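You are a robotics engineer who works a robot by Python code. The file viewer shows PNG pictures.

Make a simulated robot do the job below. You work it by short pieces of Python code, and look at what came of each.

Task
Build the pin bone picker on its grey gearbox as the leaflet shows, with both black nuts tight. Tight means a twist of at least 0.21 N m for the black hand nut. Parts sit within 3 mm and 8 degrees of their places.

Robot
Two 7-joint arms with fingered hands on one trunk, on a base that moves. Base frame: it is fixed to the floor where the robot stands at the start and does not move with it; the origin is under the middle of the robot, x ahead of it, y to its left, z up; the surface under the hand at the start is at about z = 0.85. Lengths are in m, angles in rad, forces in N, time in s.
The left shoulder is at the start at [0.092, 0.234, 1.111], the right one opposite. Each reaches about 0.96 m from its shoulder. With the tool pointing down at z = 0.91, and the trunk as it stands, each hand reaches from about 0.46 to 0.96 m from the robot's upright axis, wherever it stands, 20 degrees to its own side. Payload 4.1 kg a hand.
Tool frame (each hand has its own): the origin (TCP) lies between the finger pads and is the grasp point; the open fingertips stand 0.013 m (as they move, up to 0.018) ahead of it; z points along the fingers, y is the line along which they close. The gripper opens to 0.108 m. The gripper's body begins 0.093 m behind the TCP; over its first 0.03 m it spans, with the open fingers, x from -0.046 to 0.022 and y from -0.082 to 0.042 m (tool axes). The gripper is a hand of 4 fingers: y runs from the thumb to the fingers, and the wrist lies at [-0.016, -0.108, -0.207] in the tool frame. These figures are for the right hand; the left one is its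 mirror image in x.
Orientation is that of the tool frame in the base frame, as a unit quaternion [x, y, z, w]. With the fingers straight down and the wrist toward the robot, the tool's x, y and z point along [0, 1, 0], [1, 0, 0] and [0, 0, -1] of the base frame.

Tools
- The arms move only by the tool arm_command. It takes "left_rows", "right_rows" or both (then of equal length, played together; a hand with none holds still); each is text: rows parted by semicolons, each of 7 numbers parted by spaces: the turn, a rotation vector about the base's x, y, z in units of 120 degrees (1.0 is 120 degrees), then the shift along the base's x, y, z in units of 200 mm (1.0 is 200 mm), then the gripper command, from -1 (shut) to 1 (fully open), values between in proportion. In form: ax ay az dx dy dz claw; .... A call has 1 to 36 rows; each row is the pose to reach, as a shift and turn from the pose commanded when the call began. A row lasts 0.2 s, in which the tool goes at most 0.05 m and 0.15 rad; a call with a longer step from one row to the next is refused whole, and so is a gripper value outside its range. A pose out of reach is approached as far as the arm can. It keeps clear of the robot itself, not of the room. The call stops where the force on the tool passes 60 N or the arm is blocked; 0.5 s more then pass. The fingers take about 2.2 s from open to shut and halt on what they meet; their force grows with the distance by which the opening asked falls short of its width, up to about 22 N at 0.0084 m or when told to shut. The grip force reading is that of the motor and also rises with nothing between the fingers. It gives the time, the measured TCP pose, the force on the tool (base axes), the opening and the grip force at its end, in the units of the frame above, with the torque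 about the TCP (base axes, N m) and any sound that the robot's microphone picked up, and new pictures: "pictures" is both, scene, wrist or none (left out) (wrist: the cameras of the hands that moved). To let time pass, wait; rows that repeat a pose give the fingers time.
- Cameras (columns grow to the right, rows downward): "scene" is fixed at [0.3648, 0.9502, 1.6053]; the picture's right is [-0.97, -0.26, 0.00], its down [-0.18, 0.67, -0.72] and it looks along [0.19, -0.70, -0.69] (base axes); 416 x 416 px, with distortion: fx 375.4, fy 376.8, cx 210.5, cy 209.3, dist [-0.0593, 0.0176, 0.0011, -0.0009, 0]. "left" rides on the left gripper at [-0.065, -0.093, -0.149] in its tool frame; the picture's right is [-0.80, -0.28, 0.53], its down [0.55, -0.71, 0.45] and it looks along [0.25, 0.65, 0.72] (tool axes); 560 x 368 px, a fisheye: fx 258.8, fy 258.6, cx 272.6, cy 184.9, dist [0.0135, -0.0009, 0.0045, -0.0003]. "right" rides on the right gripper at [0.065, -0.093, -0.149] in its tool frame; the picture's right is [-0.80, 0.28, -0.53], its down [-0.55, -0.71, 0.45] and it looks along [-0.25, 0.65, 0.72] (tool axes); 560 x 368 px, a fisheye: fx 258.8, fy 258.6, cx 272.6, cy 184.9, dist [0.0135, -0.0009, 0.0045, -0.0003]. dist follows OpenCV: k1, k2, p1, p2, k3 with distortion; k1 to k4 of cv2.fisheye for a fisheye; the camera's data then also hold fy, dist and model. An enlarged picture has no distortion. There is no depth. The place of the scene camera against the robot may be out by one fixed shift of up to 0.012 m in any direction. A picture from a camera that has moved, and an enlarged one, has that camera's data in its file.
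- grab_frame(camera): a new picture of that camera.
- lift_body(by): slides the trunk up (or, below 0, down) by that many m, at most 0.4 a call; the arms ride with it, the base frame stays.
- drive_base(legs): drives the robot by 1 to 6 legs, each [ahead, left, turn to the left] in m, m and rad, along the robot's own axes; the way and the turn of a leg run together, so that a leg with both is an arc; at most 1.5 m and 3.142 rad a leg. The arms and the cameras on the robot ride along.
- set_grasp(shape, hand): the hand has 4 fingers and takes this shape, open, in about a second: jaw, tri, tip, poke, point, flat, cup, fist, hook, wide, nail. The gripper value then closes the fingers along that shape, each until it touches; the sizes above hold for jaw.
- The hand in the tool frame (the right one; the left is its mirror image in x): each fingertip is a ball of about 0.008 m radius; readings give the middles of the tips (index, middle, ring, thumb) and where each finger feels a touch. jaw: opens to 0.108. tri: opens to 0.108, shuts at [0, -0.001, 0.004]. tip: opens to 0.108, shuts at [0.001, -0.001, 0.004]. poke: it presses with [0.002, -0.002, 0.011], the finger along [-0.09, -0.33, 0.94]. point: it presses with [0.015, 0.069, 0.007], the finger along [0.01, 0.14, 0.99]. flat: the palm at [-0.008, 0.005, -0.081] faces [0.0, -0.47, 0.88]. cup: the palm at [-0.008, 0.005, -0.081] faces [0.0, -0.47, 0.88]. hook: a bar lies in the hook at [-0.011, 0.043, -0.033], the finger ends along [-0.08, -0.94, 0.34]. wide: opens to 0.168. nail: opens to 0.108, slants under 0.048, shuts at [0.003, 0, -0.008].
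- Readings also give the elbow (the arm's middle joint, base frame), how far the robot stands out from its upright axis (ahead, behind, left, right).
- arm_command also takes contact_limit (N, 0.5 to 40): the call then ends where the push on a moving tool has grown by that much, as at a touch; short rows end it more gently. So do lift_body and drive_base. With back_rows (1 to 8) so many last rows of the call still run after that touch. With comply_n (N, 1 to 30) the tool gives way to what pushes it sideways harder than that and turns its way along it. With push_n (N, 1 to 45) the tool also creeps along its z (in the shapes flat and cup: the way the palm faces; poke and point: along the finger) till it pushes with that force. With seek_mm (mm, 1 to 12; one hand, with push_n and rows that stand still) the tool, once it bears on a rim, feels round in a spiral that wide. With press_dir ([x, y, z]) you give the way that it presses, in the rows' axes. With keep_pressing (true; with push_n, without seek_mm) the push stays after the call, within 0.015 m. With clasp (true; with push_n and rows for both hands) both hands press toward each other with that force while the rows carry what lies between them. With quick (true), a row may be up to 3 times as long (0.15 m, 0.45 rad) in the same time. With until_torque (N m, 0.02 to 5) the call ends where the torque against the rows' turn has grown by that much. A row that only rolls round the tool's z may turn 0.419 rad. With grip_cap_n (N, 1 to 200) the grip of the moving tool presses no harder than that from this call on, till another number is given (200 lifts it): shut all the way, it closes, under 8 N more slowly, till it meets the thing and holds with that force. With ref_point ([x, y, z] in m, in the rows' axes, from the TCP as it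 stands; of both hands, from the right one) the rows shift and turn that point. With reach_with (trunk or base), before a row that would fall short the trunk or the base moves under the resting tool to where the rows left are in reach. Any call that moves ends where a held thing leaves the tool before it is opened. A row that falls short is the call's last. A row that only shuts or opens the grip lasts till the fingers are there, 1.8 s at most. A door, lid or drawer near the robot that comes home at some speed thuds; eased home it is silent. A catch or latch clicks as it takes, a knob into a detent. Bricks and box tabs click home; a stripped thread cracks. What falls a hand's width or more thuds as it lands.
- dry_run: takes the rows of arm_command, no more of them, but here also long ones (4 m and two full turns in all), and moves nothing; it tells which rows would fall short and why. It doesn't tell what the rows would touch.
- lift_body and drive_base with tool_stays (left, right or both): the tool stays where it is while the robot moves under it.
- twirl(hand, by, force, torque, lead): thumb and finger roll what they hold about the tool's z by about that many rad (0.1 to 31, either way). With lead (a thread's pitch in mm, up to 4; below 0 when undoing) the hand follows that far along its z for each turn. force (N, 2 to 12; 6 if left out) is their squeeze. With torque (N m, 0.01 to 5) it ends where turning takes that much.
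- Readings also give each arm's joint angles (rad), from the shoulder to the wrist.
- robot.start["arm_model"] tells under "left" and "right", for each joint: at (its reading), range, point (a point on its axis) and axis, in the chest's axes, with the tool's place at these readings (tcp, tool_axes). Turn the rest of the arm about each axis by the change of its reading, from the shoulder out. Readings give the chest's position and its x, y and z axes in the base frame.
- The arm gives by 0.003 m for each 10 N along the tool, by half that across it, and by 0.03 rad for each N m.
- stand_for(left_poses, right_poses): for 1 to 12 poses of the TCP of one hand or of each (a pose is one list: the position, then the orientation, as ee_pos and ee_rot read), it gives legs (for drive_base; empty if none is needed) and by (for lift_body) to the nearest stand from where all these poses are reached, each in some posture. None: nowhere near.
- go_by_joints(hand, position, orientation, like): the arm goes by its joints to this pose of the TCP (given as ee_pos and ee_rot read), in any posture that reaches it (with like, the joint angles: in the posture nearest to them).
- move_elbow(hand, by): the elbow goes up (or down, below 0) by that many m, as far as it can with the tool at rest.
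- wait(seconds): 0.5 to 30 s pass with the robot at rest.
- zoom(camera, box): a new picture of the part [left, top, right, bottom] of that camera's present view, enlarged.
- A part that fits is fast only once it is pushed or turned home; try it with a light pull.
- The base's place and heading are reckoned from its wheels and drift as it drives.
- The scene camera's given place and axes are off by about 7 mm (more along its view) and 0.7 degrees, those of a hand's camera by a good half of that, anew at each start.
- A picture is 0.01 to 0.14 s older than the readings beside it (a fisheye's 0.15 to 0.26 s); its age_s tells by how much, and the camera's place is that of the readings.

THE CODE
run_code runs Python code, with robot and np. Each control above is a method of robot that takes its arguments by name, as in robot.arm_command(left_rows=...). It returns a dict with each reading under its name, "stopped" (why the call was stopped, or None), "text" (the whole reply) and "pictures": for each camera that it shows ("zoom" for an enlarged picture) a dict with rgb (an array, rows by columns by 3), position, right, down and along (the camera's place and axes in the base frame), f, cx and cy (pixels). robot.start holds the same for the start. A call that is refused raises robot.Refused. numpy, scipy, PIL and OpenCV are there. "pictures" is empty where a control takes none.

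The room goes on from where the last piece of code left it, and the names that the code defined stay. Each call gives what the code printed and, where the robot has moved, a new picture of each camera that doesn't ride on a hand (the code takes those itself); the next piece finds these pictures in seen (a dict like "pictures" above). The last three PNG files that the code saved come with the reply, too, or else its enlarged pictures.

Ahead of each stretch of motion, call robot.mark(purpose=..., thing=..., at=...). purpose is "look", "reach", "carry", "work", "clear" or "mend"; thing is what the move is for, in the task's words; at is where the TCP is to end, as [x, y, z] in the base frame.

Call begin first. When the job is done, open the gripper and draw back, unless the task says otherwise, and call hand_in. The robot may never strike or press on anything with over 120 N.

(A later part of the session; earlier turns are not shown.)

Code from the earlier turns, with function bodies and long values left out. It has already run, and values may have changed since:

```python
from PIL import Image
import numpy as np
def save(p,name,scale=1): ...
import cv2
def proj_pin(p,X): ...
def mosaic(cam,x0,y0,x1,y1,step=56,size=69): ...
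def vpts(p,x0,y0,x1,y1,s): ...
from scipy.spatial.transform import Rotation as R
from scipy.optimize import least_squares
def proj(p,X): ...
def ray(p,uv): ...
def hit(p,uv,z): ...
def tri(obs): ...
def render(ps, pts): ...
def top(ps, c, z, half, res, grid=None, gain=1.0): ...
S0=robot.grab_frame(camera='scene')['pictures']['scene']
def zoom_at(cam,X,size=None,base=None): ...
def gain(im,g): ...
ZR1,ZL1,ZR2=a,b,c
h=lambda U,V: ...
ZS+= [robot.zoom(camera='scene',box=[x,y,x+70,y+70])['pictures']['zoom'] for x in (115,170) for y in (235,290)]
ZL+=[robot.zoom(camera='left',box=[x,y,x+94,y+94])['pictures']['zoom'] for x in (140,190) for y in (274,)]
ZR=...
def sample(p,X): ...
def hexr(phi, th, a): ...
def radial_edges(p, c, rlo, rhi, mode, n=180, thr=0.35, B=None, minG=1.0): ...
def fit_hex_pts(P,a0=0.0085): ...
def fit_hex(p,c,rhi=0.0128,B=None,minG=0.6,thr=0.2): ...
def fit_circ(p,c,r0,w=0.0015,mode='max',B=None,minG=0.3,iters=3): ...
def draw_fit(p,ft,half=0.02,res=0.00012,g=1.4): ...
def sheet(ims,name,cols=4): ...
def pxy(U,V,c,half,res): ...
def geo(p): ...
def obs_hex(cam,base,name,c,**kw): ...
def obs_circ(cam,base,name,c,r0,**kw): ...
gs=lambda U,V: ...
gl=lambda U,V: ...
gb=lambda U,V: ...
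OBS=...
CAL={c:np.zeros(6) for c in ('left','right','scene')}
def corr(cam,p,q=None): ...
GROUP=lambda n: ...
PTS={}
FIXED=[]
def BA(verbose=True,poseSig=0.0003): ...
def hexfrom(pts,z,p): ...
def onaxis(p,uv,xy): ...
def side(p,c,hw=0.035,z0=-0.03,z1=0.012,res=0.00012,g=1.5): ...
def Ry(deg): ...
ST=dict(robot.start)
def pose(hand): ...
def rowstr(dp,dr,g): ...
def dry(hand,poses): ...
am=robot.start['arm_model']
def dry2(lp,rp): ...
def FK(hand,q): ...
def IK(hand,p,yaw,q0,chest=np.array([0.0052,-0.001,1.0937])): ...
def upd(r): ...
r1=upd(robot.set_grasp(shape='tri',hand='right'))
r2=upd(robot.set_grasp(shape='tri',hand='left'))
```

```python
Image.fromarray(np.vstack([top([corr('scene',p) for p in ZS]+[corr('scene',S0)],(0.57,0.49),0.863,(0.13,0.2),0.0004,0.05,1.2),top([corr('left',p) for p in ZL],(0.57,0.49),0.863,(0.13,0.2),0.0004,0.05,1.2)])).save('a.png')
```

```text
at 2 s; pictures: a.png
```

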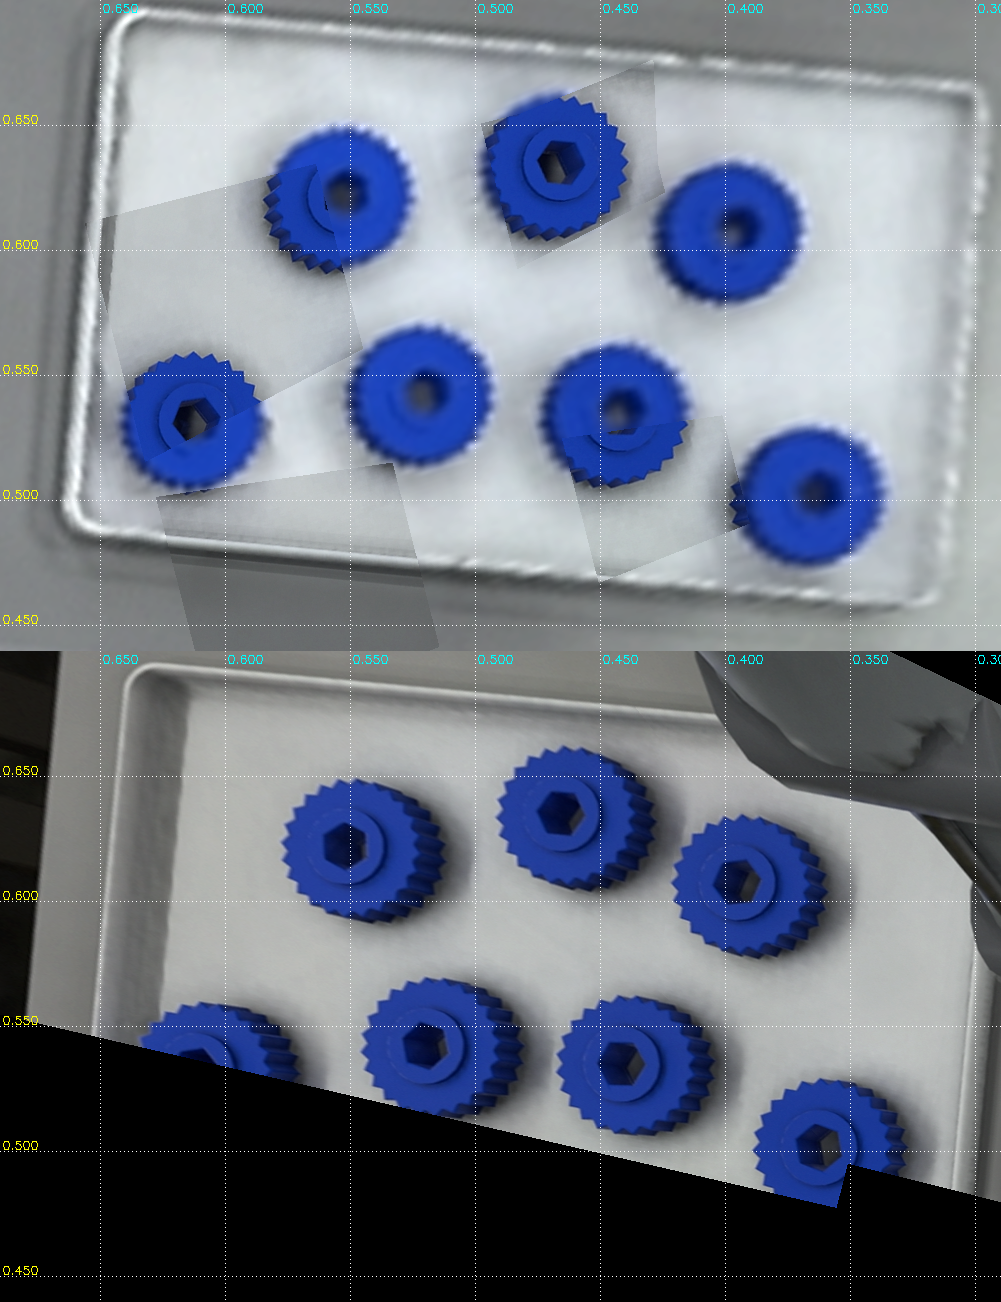

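```python
TH={'d0':9.6,'d1':36.9,'d2':28.9,'d3':24.6,'d4':11.4,'d5':3.0,'d6':38.7,'sp0':18.2,'sp1':8.6,'sp2':7.0,'sp3':44.4,'sp4':53.1,'sp5':59.7,'sp6':32.1}
THS=50.1
RAD=lambda n:0.028 if n[0]=='d' else 0.015
WT=np.array([[0.488,0.660],[0.457,0.312],[0.667,0.296],[0.698,0.642]]); GT=np.array([[0.574,0.143],[0.554,-0.105],[0.882,-0.130],[0.901,0.117]])
LEFTOVER=set(TH)|{'b0','b1','n0','n1'}
def clearance(n,yaw,w,left=None):
    left=LEFTOVER if left is None else left
    c=PTS[n][:2]; e=np.array([np.cos(np.radians(yaw)),np.sin(np.radians(yaw))]); t=np.array([-e[1],e[0]])
    balls=[c+e*(w/2+0.008)+t*0.0097,c+e*(w/2+0.008)-t*0.0097,c-e*(w/2+0.009)]
    poly=WT if n[0]=='d' else GT; best=(1,'')
    for b in balls:
        for k in range(4):
            a,bb=poly[k],poly[(k+1)%4]; d=(bb-a)/np.linalg.norm(bb-a); dist=d[0]*(b-a)[1]-d[1]*(b-a)[0]
            best=min(best,(dist-0.0025-0.009,'rim'))
        for m in left:
            if m!=n: best=min(best,(np.linalg.norm(b-PTS[m][:2])-RAD(m)-0.009,m))
    return round(best[0]*1e3),best[1]
for n in sorted(TH):
    w=0.064 if n[0]=='d' else 0.038
    print(n)
    for pl in (-10,-25,-40,-55):
        ys=[y for y in (pl+TH[n]-THS+60*k for k in range(-2,3)) if -95<y<45]
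        print('   place',pl,[(round(y),)+clearance(n,y,w) for y in ys])
```

```text
d0
   place -10 [(-50, 0, 'rim'), (10, -11, 'rim')]
   place -25 [(-66, 3, 'rim'), (-6, -13, 'rim')]
   place -40 [(-80, 1, 'rim'), (-20, -11, 'rim'), (40, -1, 'rim')]
   place -55 [(-36, -7, 'rim'), (24, -7, 'rim')]
d1
   place -10 [(-83, 7, 'd3'), (-23, 9, 'd2'), (37, 2, 'd3')]
   place -25 [(-38, 9, 'd2'), (22, 10, 'd3')]
   place -40 [(-53, 13, 'd2'), (7, 15, 'rim')]
   place -55 [(-68, 16, 'd3'), (-8, 15, 'd2')]
d2
   place -10 [(-91, 1, 'd4'), (-31, 10, 'd1'), (29, 19, 'd4')]
   place -25 [(-46, 8, 'd1'), (14, 16, 'rim')]
   place -40 [(-61, 11, 'd1'), (-1, 11, 'd1')]
   place -55 [(-76, 5, 'd4'), (-16, 8, 'd1'), (44, 9, 'd4')]
d3
   place -10 [(-36, -4, 'rim'), (24, -4, 'rim')]
   place -25 [(-50, 0, 'rim'), (10, -6, 'rim')]
   place -40 [(-66, 7, 'rim'), (-6, -5, 'rim')]
   place -55 [(-80, 1, 'd1'), (-20, -6, 'rim'), (40, 0, 'rim')]
d4
   place -10 [(-49, 12, 'd2'), (11, 8, 'd5')]
   place -25 [(-64, 4, 'd2'), (-4, 10, 'd5')]
   place -40 [(-79, 0, 'd2'), (-19, 15, 'rim'), (41, 8, 'd5')]
   place -55 [(-94, 2, 'd2'), (-34, 19, 'rim'), (26, 9, 'd5')]
d5
   place -10 [(-57, 10, 'd3'), (3, 12, 'd4')]
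   place -25 [(-72, 9, 'd3'), (-12, 15, 'rim')]
   place -40 [(-87, 10, 'd3'), (-27, 16, 'rim'), (33, 9, 'd4')]
   place -55 [(-42, 16, 'd3'), (18, 8, 'd4')]
d6
   place -10 [(-81, -7, 'rim'), (-21, -3, 'rim'), (39, -1, 'rim')]
   place -25 [(-36, 2, 'rim'), (24, 1, 'rim')]
   place -40 [(-51, 3, 'rim'), (9, -3, 'rim')]
   place -55 [(-66, -3, 'rim'), (-6, -4, 'rim')]
sp0
   place -10 [(-42, 16, 'n0'), (18, 15, 'rim')]
   place -25 [(-57, 11, 'n0'), (3, 13, 'rim')]
   place -40 [(-72, 8, 'n0'), (-12, 13, 'rim')]
   place -55 [(-87, 8, 'n0'), (-27, 15, 'rim'), (33, 19, 'rim')]
sp1
   place -10 [(-52, 7, 'b0'), (8, 10, 'rim')]
   place -25 [(-66, 1, 'b0'), (-6, 9, 'rim')]
   place -40 [(-82, -1, 'b0'), (-22, 11, 'rim'), (38, 12, 'b0')]
   place -55 [(-36, 13, 'b0'), (24, 13, 'rim')]
sp2
   place -10 [(-53, -4, 'rim'), (7, 2, 'rim')]
   place -25 [(-68, -8, 'rim'), (-8, 9, 'rim')]
   place -40 [(-83, -10, 'rim'), (-23, 8, 'rim'), (37, -8, 'rim')]
   place -55 [(-38, 2, 'rim'), (22, -4, 'rim')]
sp3
   place -10 [(-76, 18, 'sp2'), (-16, 11, 'b1'), (44, 17, 'b1')]
   place -25 [(-91, 25, 'sp2'), (-31, 10, 'b1'), (29, 12, 'b1')]
   place -40 [(-46, 11, 'sp2'), (14, 10, 'b1')]
   place -55 [(-61, 13, 'sp2'), (-1, 12, 'b1')]
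sp4
   place -10 [(-67, 9, 'n1'), (-7, 8, 'n1')]
   place -25 [(-82, 13, 'n1'), (-22, 8, 'n1'), (38, 25, 'n1')]
   place -40 [(-37, 10, 'n1'), (23, 17, 'n1')]
   place -55 [(-52, 8, 'n1'), (8, 12, 'n1')]
sp5
   place -10 [(-60, 4, 'rim'), (0, 0, 'rim')]
   place -25 [(-75, 4, 'sp6'), (-15, -1, 'rim'), (45, 2, 'rim')]
   place -40 [(-90, 6, 'sp6'), (-30, -1, 'rim'), (30, -1, 'rim')]
   place -55 [(-45, 0, 'rim'), (15, -1, 'rim')]
sp6
   place -10 [(-88, 6, 'sp5'), (-28, 0, 'rim'), (32, 2, 'rim')]
   place -25 [(-43, 2, 'rim'), (17, 0, 'rim')]
   place -40 [(-58, 5, 'rim'), (2, 1, 'rim')]
   place -55 [(-73, 6, 'rim'), (-13, 1, 'rim')]
at 2 s; pictures: none, as the robot has not moved
```

```python
GR={'left':0.108,'right':0.108}; CMD={}
G=lambda w:float(np.clip(2*w/0.108-1,-1,1))
def yawof(hand):
    m=pose(hand)[1].as_matrix(); return np.degrees(np.arctan2(m[1,1],m[0,1]))
def curve(pts,rad=0.06):
    # polyline with rounded corners; returns dense points and parameter (segment index + fraction)
    pts=[np.array(p,float) for p in pts]; P=[pts[0]]; U=[0.]
    for i in range(1,len(pts)):
        a,b=pts[i-1],pts[i]; L=np.linalg.norm(b-a)
        if i<len(pts)-1:
            c=pts[i+1]; L2=np.linalg.norm(c-b); rd=rad[i-1] if not np.isscalar(rad) else rad
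            r1=min(rd,L*(0.5 if i>1 else 0.8)); r2=min(rd,L2*(0.5 if i<len(pts)-2 else 0.8))
            s=b+(a-b)*r1/max(L,1e-9); e=b+(c-b)*r2/max(L2,1e-9); us=i-r1/max(L,1e-9); ue=i+r2/max(L2,1e-9)
            p0,u0=P[-1],U[-1]
            for t in np.linspace(0,1,30)[1:]: P.append(p0+(s-p0)*t); U.append(u0+(us-u0)*t)
            for t in np.linspace(0,1,30)[1:]: P.append((1-t)**2*s+2*t*(1-t)*b+t*t*e); U.append((1-t)**2*us+2*t*(1-t)*i+t*t*ue)
        else:
            p0,u0=P[-1],U[-1]
            for t in np.linspace(0,1,30)[1:]: P.append(p0+(b-p0)*t); U.append(u0+(i-u0)*t)
    return np.array(P),np.array(U)
def plan(hand,wps,rad=0.06,v=0.04,n=None,base=None):
    # wps: (pos, yaw, opening or None)
    p0,r0=pose(hand) if base is None else base
    ws=[GR[hand]]
    for w in wps: ws.append(ws[-1] if w[2] is None else w[2])
    rv=np.array([np.zeros(3)]+[((Ry(w[1]) if np.isscalar(w[1]) else w[1])*r0.inv()).as_rotvec() for w in wps])
    P,U=curve([p0]+[w[0] for w in wps],rad); k=np.arange(len(wps)+1)
    RV=np.stack([np.interp(U,k,rv[:,j]) for j in range(3)],1); Wd=np.interp(U,k,ws)
    ds=np.maximum(np.linalg.norm(np.diff(P,axis=0),axis=1)/v,np.linalg.norm(np.diff(RV,axis=0),axis=1)/0.12)
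    ds=np.maximum(ds,np.abs(np.diff(Wd))/0.012); S=np.r_[0,np.cumsum(ds+1e-9)]
    nn=int(np.ceil(S[-1]))+2 if S[-1]>1 else 2
    if n is None: n=nn
    t=np.arange(1,n+1); vel=np.minimum(1,np.minimum(t,n+1-t)/2.5); s=np.cumsum(vel)/vel.sum()*S[-1]
    rows=[(np.array([np.interp(x,S,P[:,j]) for j in range(3)])-p0,np.array([np.interp(x,S,RV[:,j]) for j in range(3)]),np.interp(x,S,Wd)) for x in s]
    return rows,nn
def rtext(rows): return ';'.join(rowstr(dp,dr,G(w)) for dp,dr,w in rows)
def report(r,hands):
    if r['stopped']: print('STOPPED',r['stopped'])
    known=('time_s','left_','right_','trunk','robot x','stands','chest')
    ex=[l for l in r['text'].split('\n') if not l.startswith(known)]
    if ex: print('  ',ex)
    for hd in hands:
        m=pose(hd)[1].as_matrix()
        print(hd,'t',r['time_s'],'pos',r[hd+'_ee_pos'],'yaw %.1f'%yawof(hd),'tilt',np.degrees(m[:2,2]).round(2),'F',r[hd+'_force'],'M',r[hd+'_moment'],'w',r[hd+'_width'],'gf',r[hd+'_grasp_force'])
def move(left=None,right=None,rad=0.06,v=0.04,hold=0,check=True,**kw):
    W={k:w for k,w in (('left',left),('right',right)) if w}
    n=max(plan(k,w,rad,v)[1] for k,w in W.items()); args={}; last={}
    for k,w in W.items():
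        rows=plan(k,w,rad,v,n)[0]; rows+=[rows[-1]]*hold; args[k+'_rows']=rtext(rows); last[k]=rows[-1][2]
    if check:
        t=robot.dry_run(**args)['text']
        if 'short' in t: print('DRY:',t); raise RuntimeError('dry run falls short')
    r=upd(robot.arm_command(**args,**kw)); GR.update(last)
    for k,w in W.items(): CMD[k]=np.array(w[-1][0],float)
    report(r,W); 
    for k,w in W.items(): print('   err mm',((pose(k)[0]-CMD[k])*1e3).round(1),'rows',n)
    return r
yR=-25+TH['sp6']-THS; yL=-40+TH['d1']-THS+60; print(yR,yL)
robot.mark(purpose='reach',thing='yellow spacer and blue disc',at=[0.845,-0.081,0.863])
r=move(left=[(np.r_[PTS['d1'][:2],0.925],yL,0.066)],right=[(np.r_[0.80,-0.105,1.0],yR+8,0.05),(np.r_[PTS['sp6'][:2],0.925],yR,0.040)])
print(r['left_fingertips'],r['right_fingertips'],r['left_joint angles'],r['right_joint angles'],r['chest position'])
L1=robot.grab_frame(camera='left')['pictures']['left']; R1=robot.grab_frame(camera='right')['pictures']['right']
save(L1,'a.png',2); save(R1,'b.png',2)
```

```text
-43.0 6.799999999999997
   ["left joints allow a turn about the tool's z of: [3.84, -1.92]", "right joints allow a turn about the tool's z of: [0.175, -1.047]"]
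left t 5.7 pos [0.6098, 0.3981, 0.9237] yaw 6.6 tilt [ 0.09 -0.08] F [1.1, -1.2, 0.2] M [0.02, 0.0, -0.01] w 0.0671 gf 0.0
right t 5.7 pos [0.8449, -0.0806, 0.9243] yaw -43.0 tilt [ 0.03 -0.36] F [0.7, -0.7, 0.3] M [-0.01, -0.02, 0.01] w 0.0413 gf 0.1
   err mm [ 2.1  2.7 -1.3] rows 13
   err mm [-0.2  0.7 -0.7] rows 13
[[-0.0097, 0.0413, 0.0051], [0.0094, 0.04, 0.0033], [0.0264, -0.0079, -0.0605], [0.0039, -0.041, 0.003]] [[0.0084, 0.0274, 0.0048], [-0.009, 0.0276, 0.0044], [-0.0267, -0.0074, -0.0589], [-0.0021, -0.0283, 0.0027]] [0.845, 1.518, -0.852, 2.182, 1.007, -1.164, 1.131] [1.567, 0.318, -0.976, 0.583, -2.443, 1.534, -1.888] [0.0048, 0.0013, 1.0965]
at 6 s; pictures: scene, a.png, b.png
```

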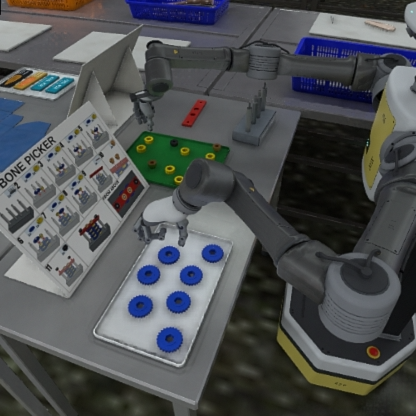

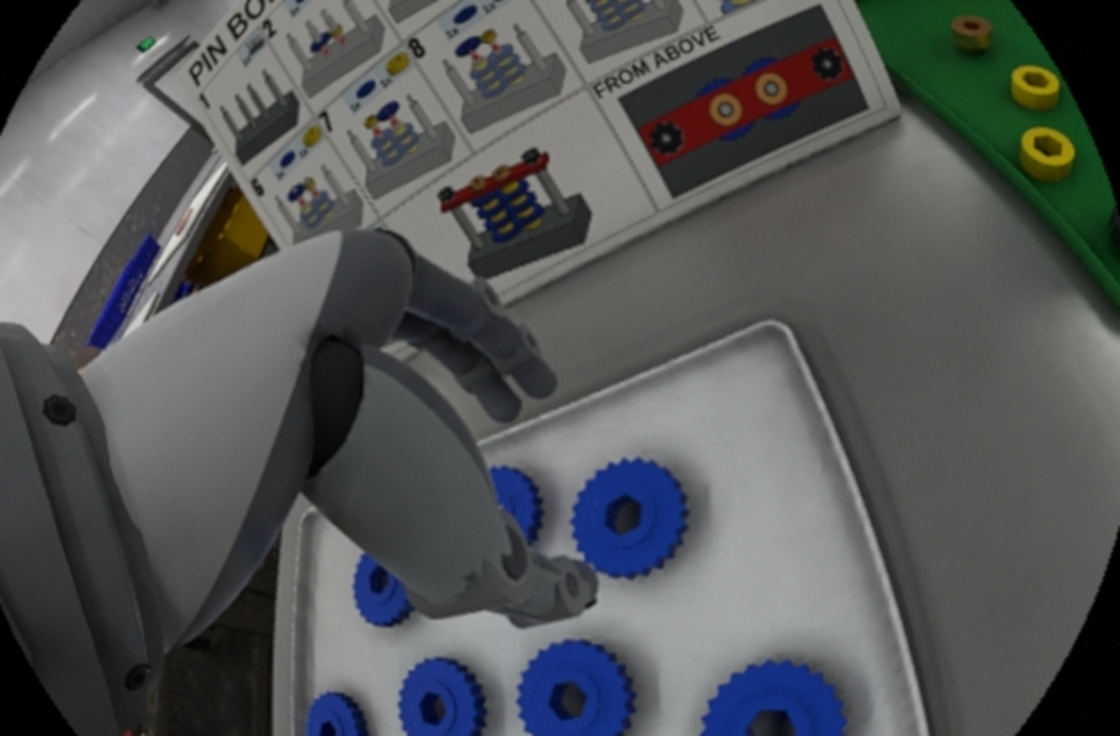

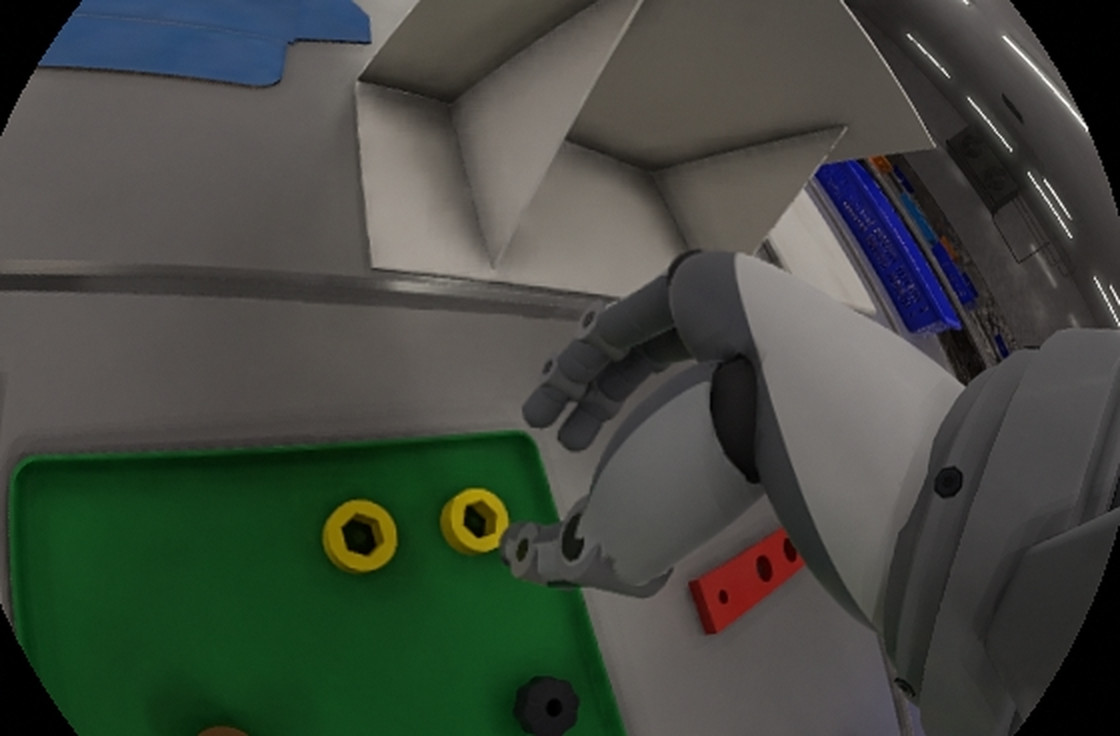

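```python
R0CIRC={'b0':0.0064,'b1':0.0064,'n0':0.0043,'n1':0.0043,'h0':0.0048,'h3':0.0048,'h1':0.0103,'h2':0.0103}
GONE=set()
def observe(cam,names=None,nmin=140,add=True,show=None):
    raw=robot.grab_frame(camera=cam)['pictures'][cam]; base=corr(cam,raw); H,W,_=raw['rgb'].shape; out={}; ims=[]
    for n in (names or list(TH)+list(R0CIRC)):
        if n in GONE: continue
        c=PTS[n]; u,v=proj(base,c)
        if not(12<u<W-12 and 12<v<H-12) or np.dot(c-base['position'],base['along'])<=0: continue
        pr=zoom_at(cam,c,base=base); p=corr(cam,pr)
        try: ft=fit_hex(p,c,thr=0.6 if n[0]=='s' else 0.3) if n in TH else fit_circ(p,c,R0CIRC[n],w=0.002)
        except Exception as e: ft=None
        if ft is None: continue
        ok=ft['n']>=nmin and np.linalg.norm(ft['c']-c)<0.006 and (abs(ft['af']-0.0168)<0.0008 if n in TH else abs(ft['d']-2*R0CIRC[n])<0.0008)
        if ok:
            print('  ',cam,n,((ft['c']-c)[:2]*1e3).round(2),round(ft.get('th',0),1),round(ft.get('af',ft.get('d'))*1e3,2),ft['n'])
            out[n]=ft; ims.append(draw_fit(p,ft,0.018,0.00015))
            if add: OBS.append((cam,geo(pr),n,ft['uv']))
    if show and ims: sheet(ims,show,7)
    return out
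observe('left',show='a.png'); observe('right',show='b.png'); BA()
for n in ('sp6','d1','studL'): print(n,PTS[n])
ZG=zoom_at('scene',(0.495,-0.255,0.94),base=corr('scene',S0)); Image.fromarray(gain(ZG['rgb'],1.7)).resize((1248,1248),Image.LANCZOS).save('c.png')
```

```text
left d1 [ 0.7  -2.93] 36.7 17.05 180
   left d2 [ 0.18 -2.24] 28.8 17.06 176
   left d4 [ 0.39 -1.15] 11.5 17.07 179
   left d5 [ 1.32 -0.91] 2.7 17.04 159
left [ 2.92 -2.53  3.77 -2.52 -0.2  -5.22] +- [1.79 1.79 1.76 1.7  2.02 1.9 ]
right [-1.45 -1.74 -5.29  2.73 10.62  0.9 ] +- [1.8  1.8  1.79 1.94 1.74 1.64]
scene [ 7.56  5.53  9.57 -2.61  9.17  9.43] +- [2.65 2.54 2.95 1.38 1.99 1.62]
rms mm 0.07230445563699245 worst [('scene', 'b1', np.float64(0.18)), ('scene', 'b0', np.float64(0.16)), ('scene', 'd3', np.float64(0.14)), ('right', 'h3', np.float64(0.14)), ('left', 'd1', np.float64(0.14))] {'b': np.float64(0.8749), 'd': np.float64(0.8676), 'h': np.float64(0.8609), 'n': np.float64(0.872), 'sp': np.float64(0.8669)}
view dev 0.10384766310464745 0.29190347403332445
sp6 [ 0.8409 -0.0815  0.8669]
d1 [0.6069 0.3901 0.8675]
studL [ 0.5084 -0.1746  1.0023]
at 6 s; pictures: a.png, c.png
```

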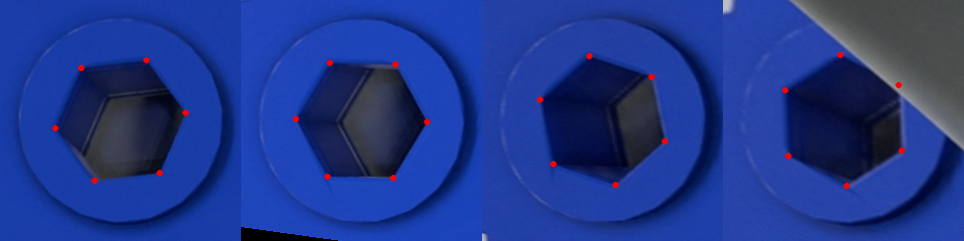

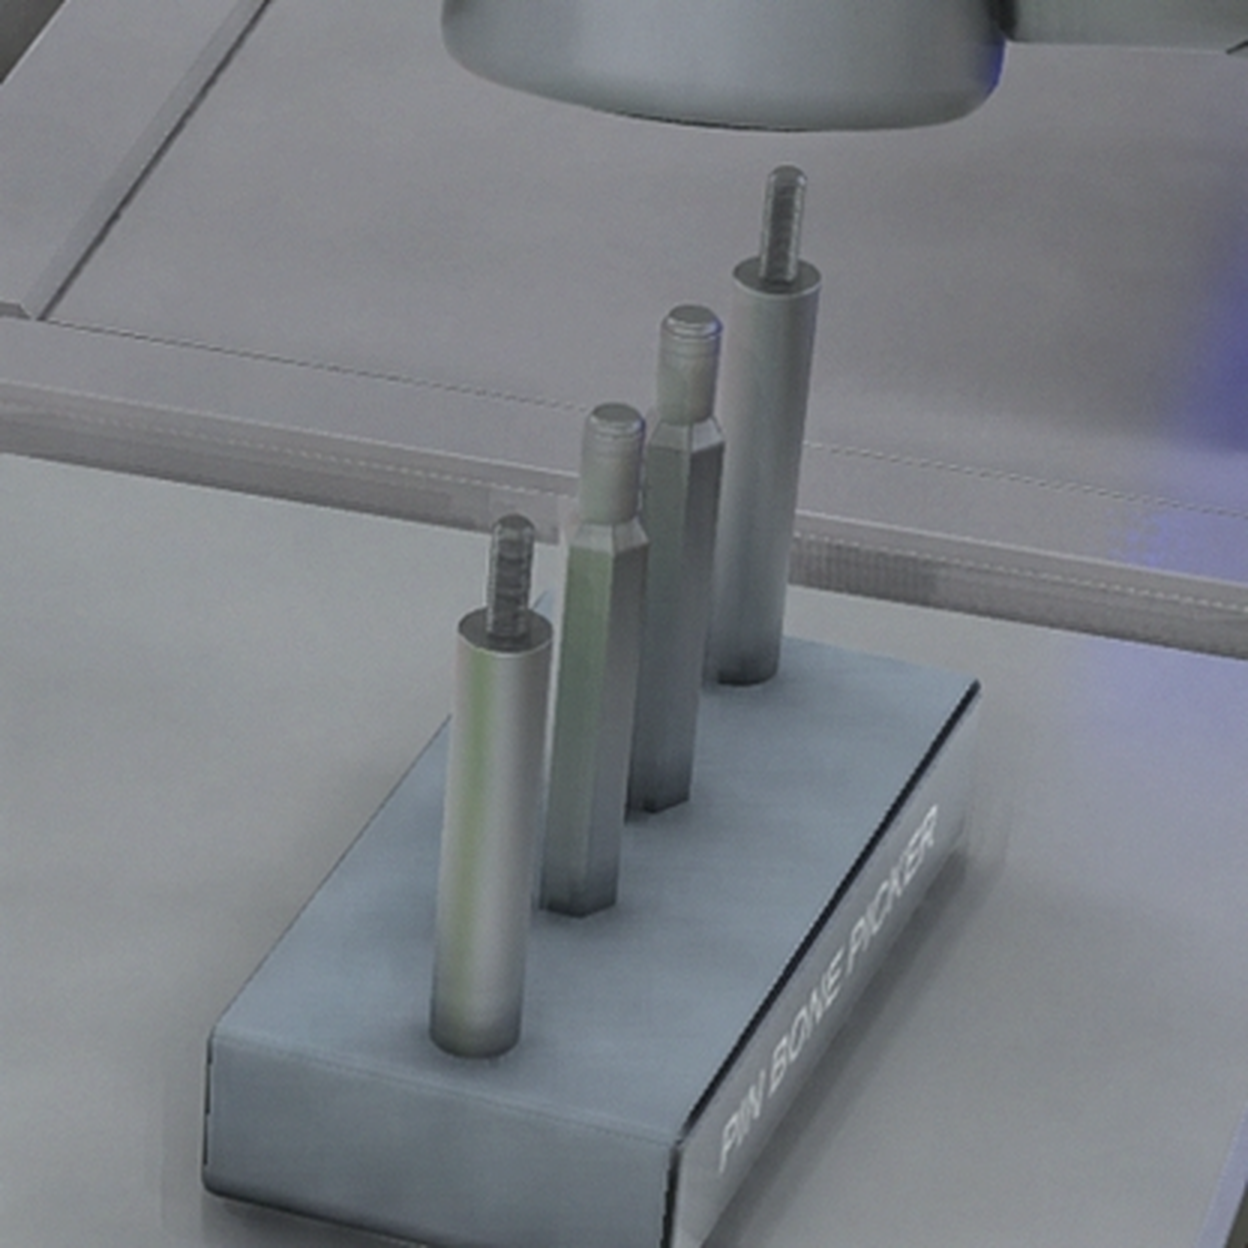

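```python
observe('right',show='b.png')
h3=lambda U,V:((U+.5)/3-.5,(V+.5)/3-.5)
OBS+=[('scene',geo(ZG),'studL',h3(514,522),0.0005),('scene',geo(ZG),'A',h3(616,412),0.0005),('scene',geo(ZG),'B',h3(692,313),0.0005),('right',geo(ZR1),'A',h(640,266)),('right',geo(ZR1),'B',h(962,521))]
BA()
for n in ('sp6','d1','studL','A','B','FL','BL'): print(n,PTS[n])
print(CAL)
```

```text
right sp5 [-0.   -0.49] 59.8 16.54 180
   right sp6 [ 0.1 -0.2] 32.4 16.57 178
   right n1 [ 0.76 -0.15] 0 8.65 180
   right h0 [1.08 1.24] 0 9.67 172
   right h1 [1.17 1.76] 0 20.63 173
   right h2 [1.33 2.37] 0 20.6 143
left [ 3.27 -1.54  3.5  -1.96  0.25 -5.72] +- [1.35 1.39 1.48 1.43 1.6  1.57]
right [-1.84 -1.5  -6.36  1.72 12.06  0.05] +- [1.26 1.21 1.45 1.39 1.31 1.33]
scene [ 8.61  6.25  9.28 -2.47  8.93  9.32] +- [2.42 2.18 2.54 1.22 1.59 1.2 ]
rms mm 0.07605161086496873 worst [('scene', 'sp1', np.float64(0.18)), ('scene', 'b1', np.float64(0.18)), ('scene', 'A', np.float64(0.18)), ('scene', 'studL', np.float64(0.16)), ('scene', 'd3', np.float64(0.14))] {'b': np.float64(0.8743), 'd': np.float64(0.8668), 'h': np.float64(0.8601), 'n': np.float64(0.8714), 'sp': np.float64(0.8663)}
view dev 0.12516612261528576 0.36531167687896604
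sp6 [ 0.8404 -0.0818  0.8663]
d1 [0.6061 0.3901 0.8668]
studL [ 0.5075 -0.1746  1.002 ]
A [ 0.4975 -0.2311  0.9973]
B [ 0.4895 -0.2751  0.9974]
FL [ 0.4633 -0.1487  0.8909]
BL [ 0.5583 -0.1655  0.8899]
{'left': array([ 0.0033, -0.0015,  0.0035, -0.002 ,  0.0003, -0.0057]), 'right': array([-0.0018, -0.0015, -0.0064,  0.0017,  0.0121,  0.    ]), 'scene': array([ 0.0086,  0.0062,  0.0093, -0.0025,  0.0089,  0.0093])}
at 6 s; pictures: b.png
```

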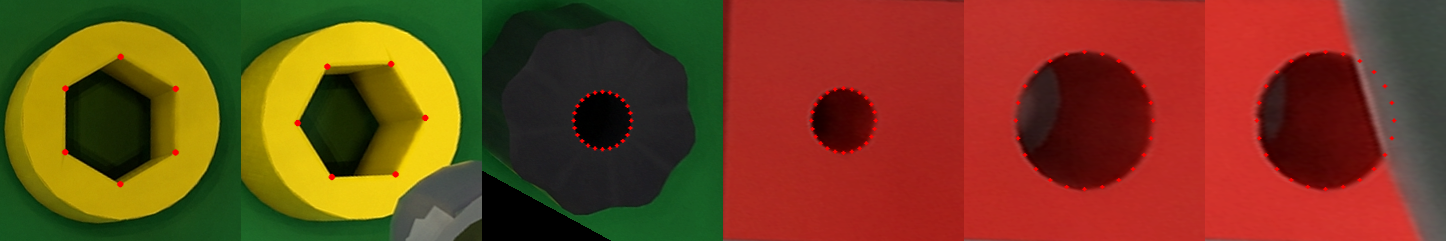

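```python
def toolframe(hand,raw=None):
    # precise tool frame from the camera's given pose
    p,r=pose(hand); return p,r.as_matrix()
def tips(hand):
    p,M=toolframe(hand); return p+np.array(ST[hand+'_fingertips'])@M.T
def overlay_tips(cam,hand,size=None,name=None,g=1.6):
    raw=robot.grab_frame(camera=cam)['pictures'][cam]; T=tips(hand)[[0,1,3]]
    p=corr(cam,zoom_at(cam,T.mean(0),size=size,base=corr(cam,raw))); im=cv2.resize(gain(p['rgb'],g),None,fx=2,fy=2,interpolation=cv2.INTER_CUBIC)
    for t in T:
        d=t-p['position']; d/=np.linalg.norm(d); e1=np.cross(d,[0,0,1]); e1/=np.linalg.norm(e1); e2=np.cross(d,e1)
        for a in np.radians(np.arange(0,360,15)):
            u,v=proj(p,t+0.008*(np.cos(a)*e1+np.sin(a)*e2))*2+0.5; cv2.circle(im,(int(round(u)),int(round(v))),2,(255,0,0),-1)
    return im
sheet([overlay_tips('left','left',130),overlay_tips('right','right',120)],'a.png',2)
sheet([overlay_tips('scene','left'),overlay_tips('scene','right')],'b.png',2)
```

```text
at 6 s; pictures: b.png
```

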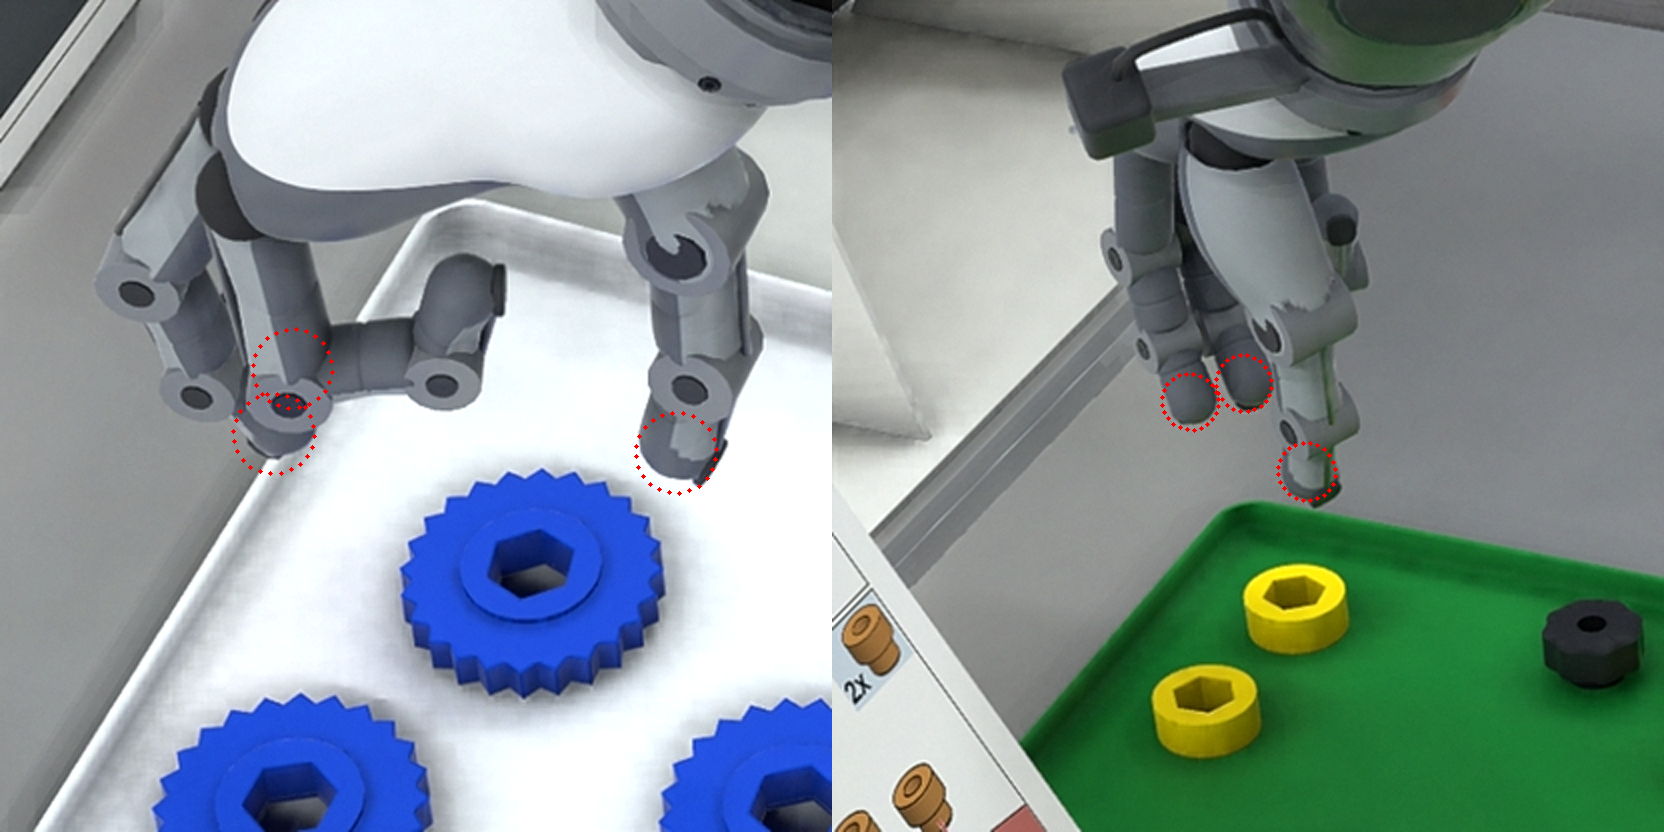

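View /workdir/runs/start0/a.png

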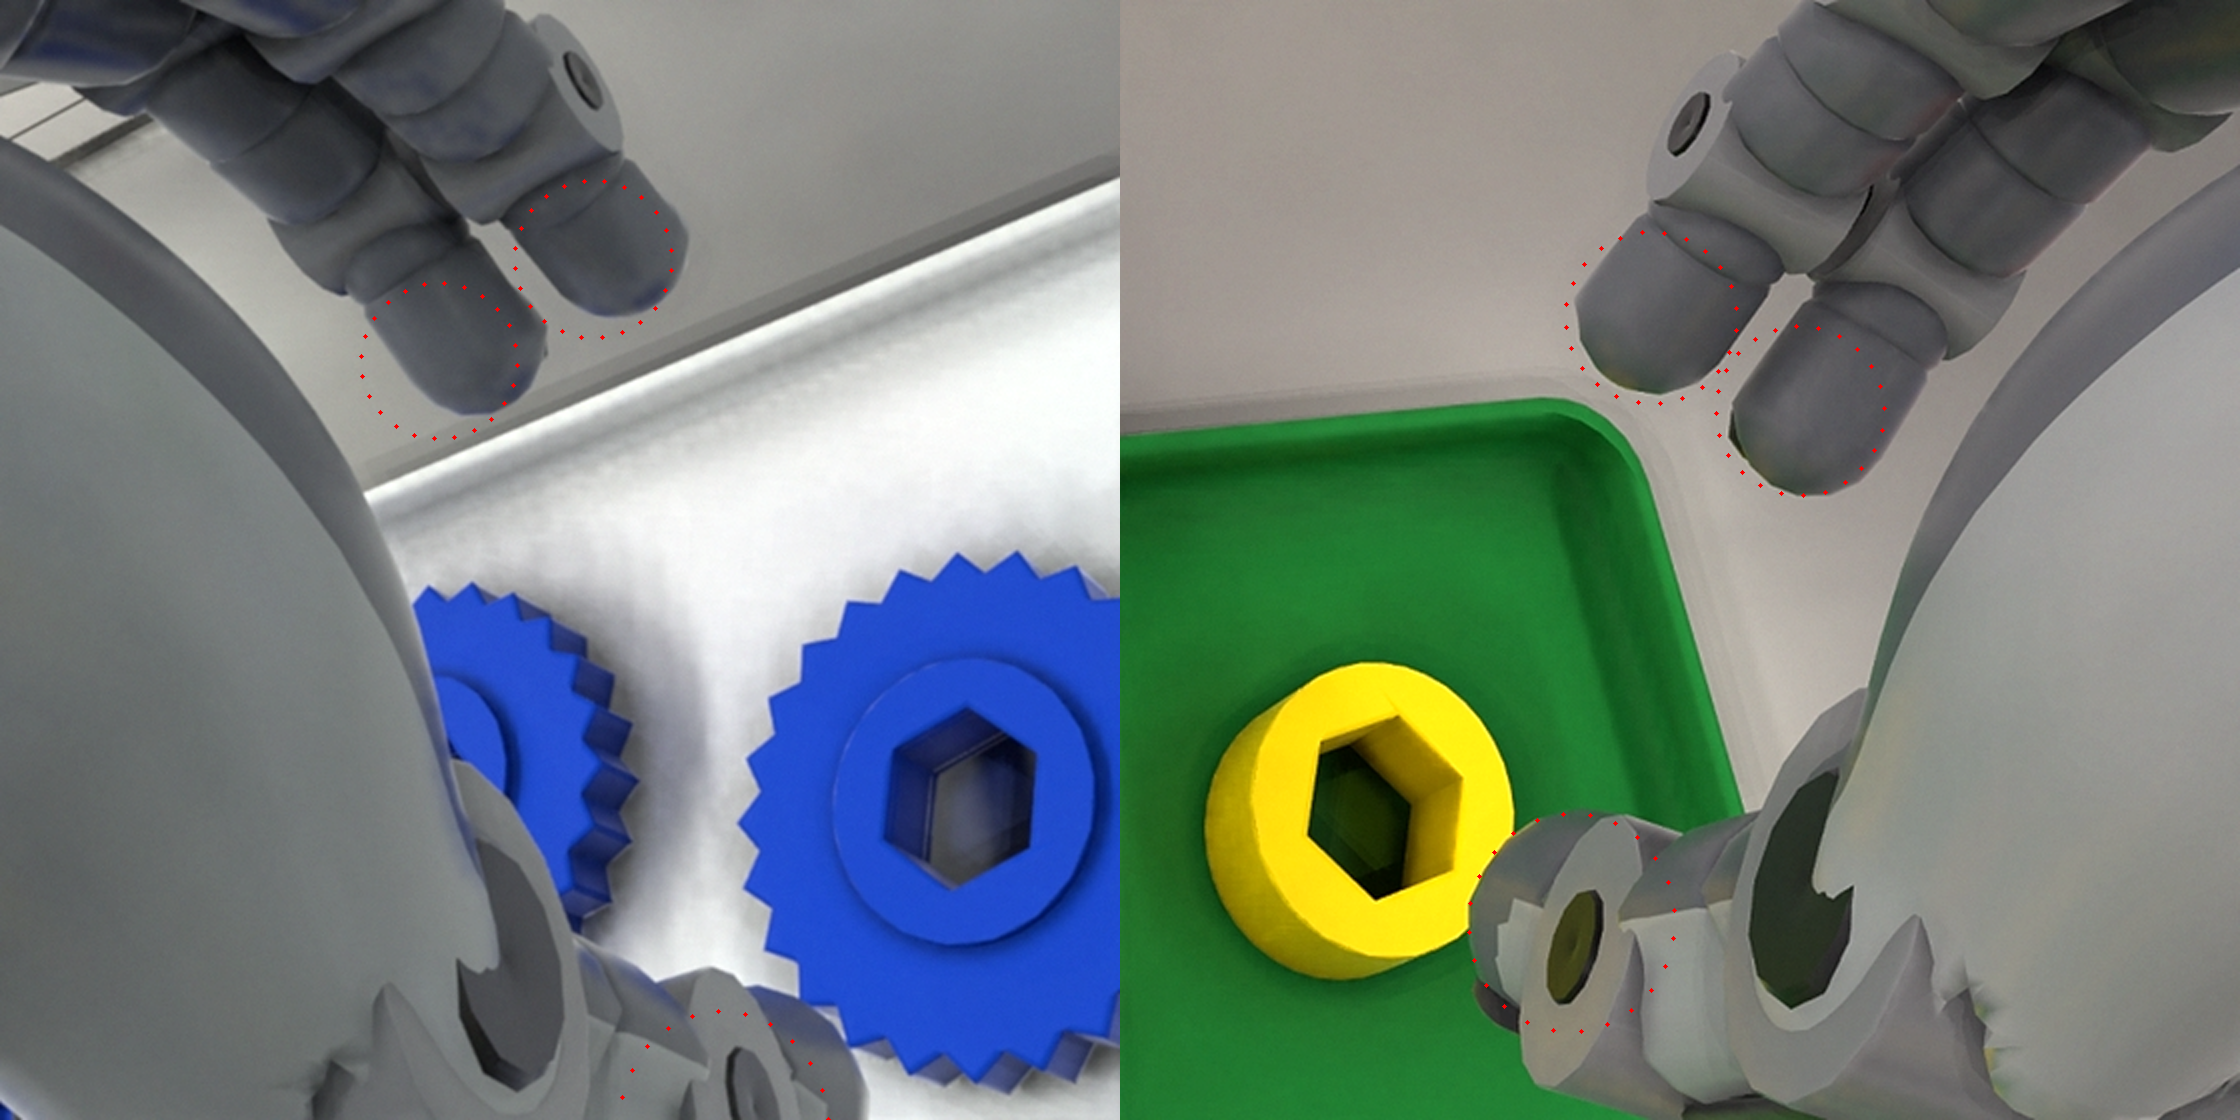

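```python
for hand,size,pts in (('left',130,((617,245),(474,342))),('right',120,((534,316),(692,417)))):
    raw=robot.grab_frame(camera=hand)['pictures'][hand]; T=tips(hand)
    pr=zoom_at(hand,T[[0,1,3]].mean(0),size=size,base=corr(hand,raw))
    for k in (0,1):
        nm='tip_%s%d'%(hand,k); OBS.append((hand,geo(pr),nm,h(*pts[k]))); FIXED.append((nm,T[k],0.0007)); PTS[nm]=T[k].copy()
BA()
for n in ('sp6','d1','studL','A','B','FL','BL'): print(n,PTS[n])
sheet([overlay_tips('scene','left'),overlay_tips('scene','right')],'b.png',2)
```

```text
left [ 0.97 -0.31  2.32 -1.84 -0.09 -5.96] +- [0.65 0.57 0.8  1.34 1.57 1.33]
right [-2.6  -1.89 -8.58  2.05 11.92  0.13] +- [0.59 0.54 0.72 1.32 1.2  1.15]
scene [ 9.42  7.21  4.48 -2.71  8.39  9.36] +- [1.83 1.58 1.66 1.19 1.44 1.05]
rms mm 0.0804869114988652 worst [('scene', 'b1', np.float64(0.19)), ('scene', 'sp1', np.float64(0.19)), ('left', 'd1', np.float64(0.18)), ('left', 'd1', np.float64(0.16)), ('scene', 'studL', np.float64(0.16))] {'b': np.float64(0.8751), 'd': np.float64(0.8676), 'h': np.float64(0.8608), 'n': np.float64(0.8721), 'sp': np.float64(0.8671)}
view dev 0.19223308535268172 0.32694545070741243
sp6 [ 0.8403 -0.08    0.8671]
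d1 [0.6053 0.3929 0.8676]
studL [ 0.5066 -0.1731  1.0029]
A [ 0.4965 -0.2297  0.9982]
B [ 0.4885 -0.2738  0.9983]
FL [ 0.4623 -0.1471  0.8916]
BL [ 0.5575 -0.1639  0.8906]
at 6 s; pictures: b.png
```

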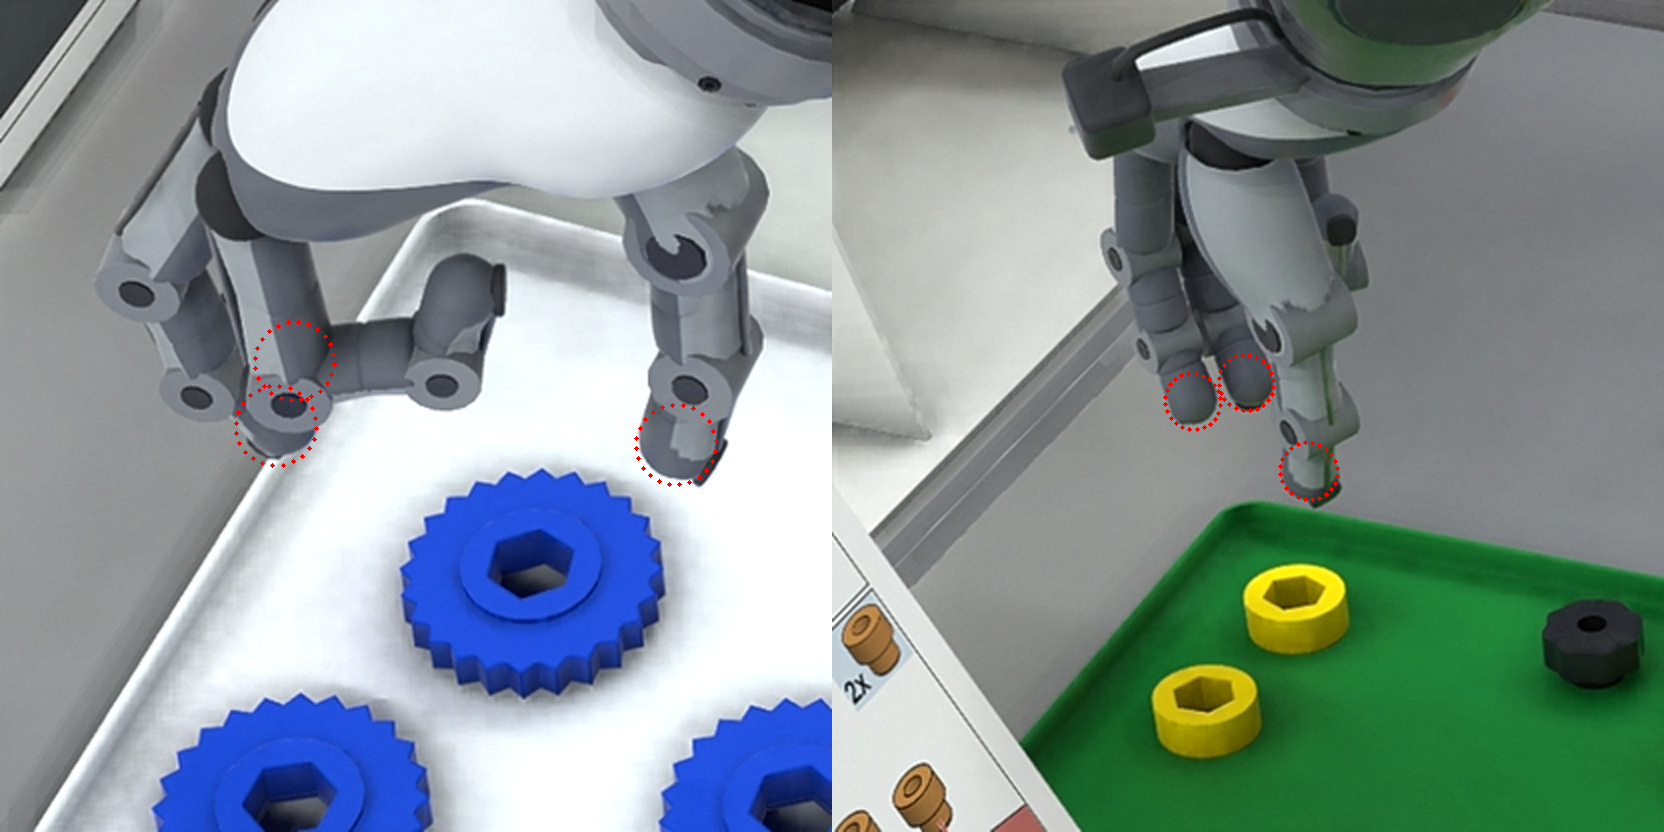

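```python
def Rt(yaw,tilt): return Ry(yaw)*R.from_euler('x',-tilt,degrees=True)
print(Rt(0,2).as_matrix())
def tcp_for(xy,z,rot,off):
    # TCP so that the tool-frame point off lies over xy
    o=rot.apply(off); return np.array([xy[0]-o[0],xy[1]-o[1],z])
rR=Rt(yR,2); rL=Rt(yL,1)
OFF={'sp':np.array([0,0.0008,0.004]),'d':np.array([0,0.0005,0.004])}
pR=tcp_for(PTS['sp6'],0.874,rR,OFF['sp']); pL=tcp_for(PTS['d1'],0.874,rL,OFF['d'])
r=move(left=[(pL+[0,0,0.015],rL,0.064),(pL,rL,None)],right=[(pR+[0,0,0.015],rR,0.037),(pR,rR,None)],v=0.02,rad=0.01)
print(r['left_fingertips'],r['right_fingertips'])
sheet([overlay_tips('left','left',130),overlay_tips('right','right',120)],'a.png',2)
```

```text
[[ 0.      0.9994  0.0349]
 [ 1.      0.      0.    ]
 [ 0.      0.0349 -0.9994]]
   ["left joints allow a turn about the tool's z of: [3.84, -1.92]", "right joints allow a turn about the tool's z of: [0.175, -1.047]"]
left t 7.2 pos [0.6036, 0.3921, 0.8751] yaw 7.1 tilt [0.88 0.14] F [0.2, 1.1, -0.6] M [-0.01, -0.01, 0.02] w 0.0641 gf 0.1
right t 7.2 pos [0.8378, -0.0789, 0.8754] yaw -43.0 tilt [ 1.21 -1.35] F [0.3, -0.2, -1.0] M [-0.04, 0.0, 0.01] w 0.0375 gf 0.0
   err mm [-1.1 -0.7  1.1] rows 5
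   err mm [-1.8  0.4  1.4] rows 5
[[-0.0093, 0.0389, 0.005], [0.0094, 0.04, 0.0033], [0.0264, -0.0079, -0.0605], [0.0039, -0.0395, 0.0034]] [[0.0091, 0.0271, 0.0038], [-0.0094, 0.0259, 0.0035], [-0.0268, -0.0066, -0.0598], [-0.0023, -0.0274, 0.003]]
at 7 s; pictures: scene
```

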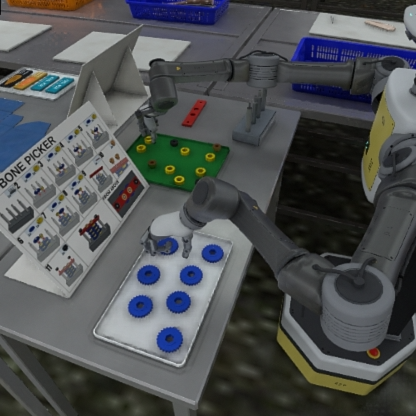

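```python
def overlay_small(*a,**k): return cv2.resize(overlay_tips(*a,**k),(840,840),interpolation=cv2.INTER_AREA)
def rel(hand,steps,**kw):
    # steps: (shift, rotvec or None, opening or None)
    rows=[]
    for dp,dr,w in steps:
        if w is not None: GR[hand]=w
        rows.append((np.array(dp,float),np.zeros(3) if dr is None else np.array(dr,float),GR[hand]))
    r=upd(robot.arm_command(**{hand+'_rows':rtext(rows)},**kw)); report(r,[hand]); return r
d=pR-pose('right')[0]
r=rel('right',[([d[0]*min(1,k/2),d[1]*min(1,k/2),-0.002*k],None,None) for k in range(1,7)],contact_limit=2.5)
print(r['text'])
```

```text
STOPPED stopped in row 6 (right hand): the force on the tool changed by as much as was asked; the commanded pose now lies on the row's line, as far along as the tool got
   ["right joints allow a turn about the tool's z of: [0.175, -1.047]", "stopped in row 6 (right hand): the force on the tool changed by as much as was asked; the commanded pose now lies on the row's line, as far along as the tool got"]
right t 8.8 pos [0.8388, -0.0798, 0.869] yaw -43.0 tilt [ 1.12 -1.14] F [-0.7, 0.3, 0.0] M [0.01, -0.03, 0.0] w 0.0379 gf 0.1
time_s: 8.8
left_ee_pos: [0.6038, 0.3921, 0.8751]
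left_ee_rot: [0.662, 0.749, 0.005, 0.006]
left_force: [0.0, 0.1, -0.6]
left_moment: [-0.02, 0.03, -0.01]
left_width: 0.0642
left_grasp_force: 0.0
left_shape: tri
left_fingertips: [[-0.0093, 0.0389, 0.005], [0.0094, 0.04, 0.0033], [0.0264, -0.0079, -0.0605], [0.0039, -0.0395, 0.0034]]
left_joint angles: [0.78, 1.503, -0.918, 2.208, 0.859, -1.107, 1.222]
left_elbow: [0.2114, 0.6006, 1.1026]
right_ee_pos: [0.8388, -0.0798, 0.869]
right_ee_rot: [0.917, 0.399, 0.005, 0.013]
right_force: [-0.7, 0.3, 0.0]
right_moment: [0.01, -0.03, 0.0]
right_width: 0.0379
right_grasp_force: 0.1
right_shape: tri
right_fingertips: [[0.0091, 0.0271, 0.0038], [-0.0094, 0.0259, 0.0035], [-0.0268, -0.0066, -0.0598], [-0.0023, -0.0274, 0.003]]
right_touch: [-, -, -, [0.0029, -0.0305, 0.013]]
right_joint angles: [1.494, 0.323, -1.026, 0.66, -2.463, 1.503, -1.803]
right_elbow: [0.4757, -0.2201, 1.0929]
right joints allow a turn about the tool's z of: [0.175, -1.047]
trunk travel left (down, up): [-0.596, 0.344]
robot x, y, heading: [0.0008, 0.0002, -0.002]
stands out: [0.892, 0.289, 0.676, 0.31]
chest position: [0.0065, 0.0019, 1.0898]
chest axes: [[1.0, 0.0, -0.0045], [0.0, 1.0, -0.0018], [0.0045, 0.0018, 1.0]]
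stopped in row 6 (right hand): the force on the tool changed by as much as was asked; the commanded pose now lies on the row's line, as far along as the tool got
at 9 s; pictures: scene
```

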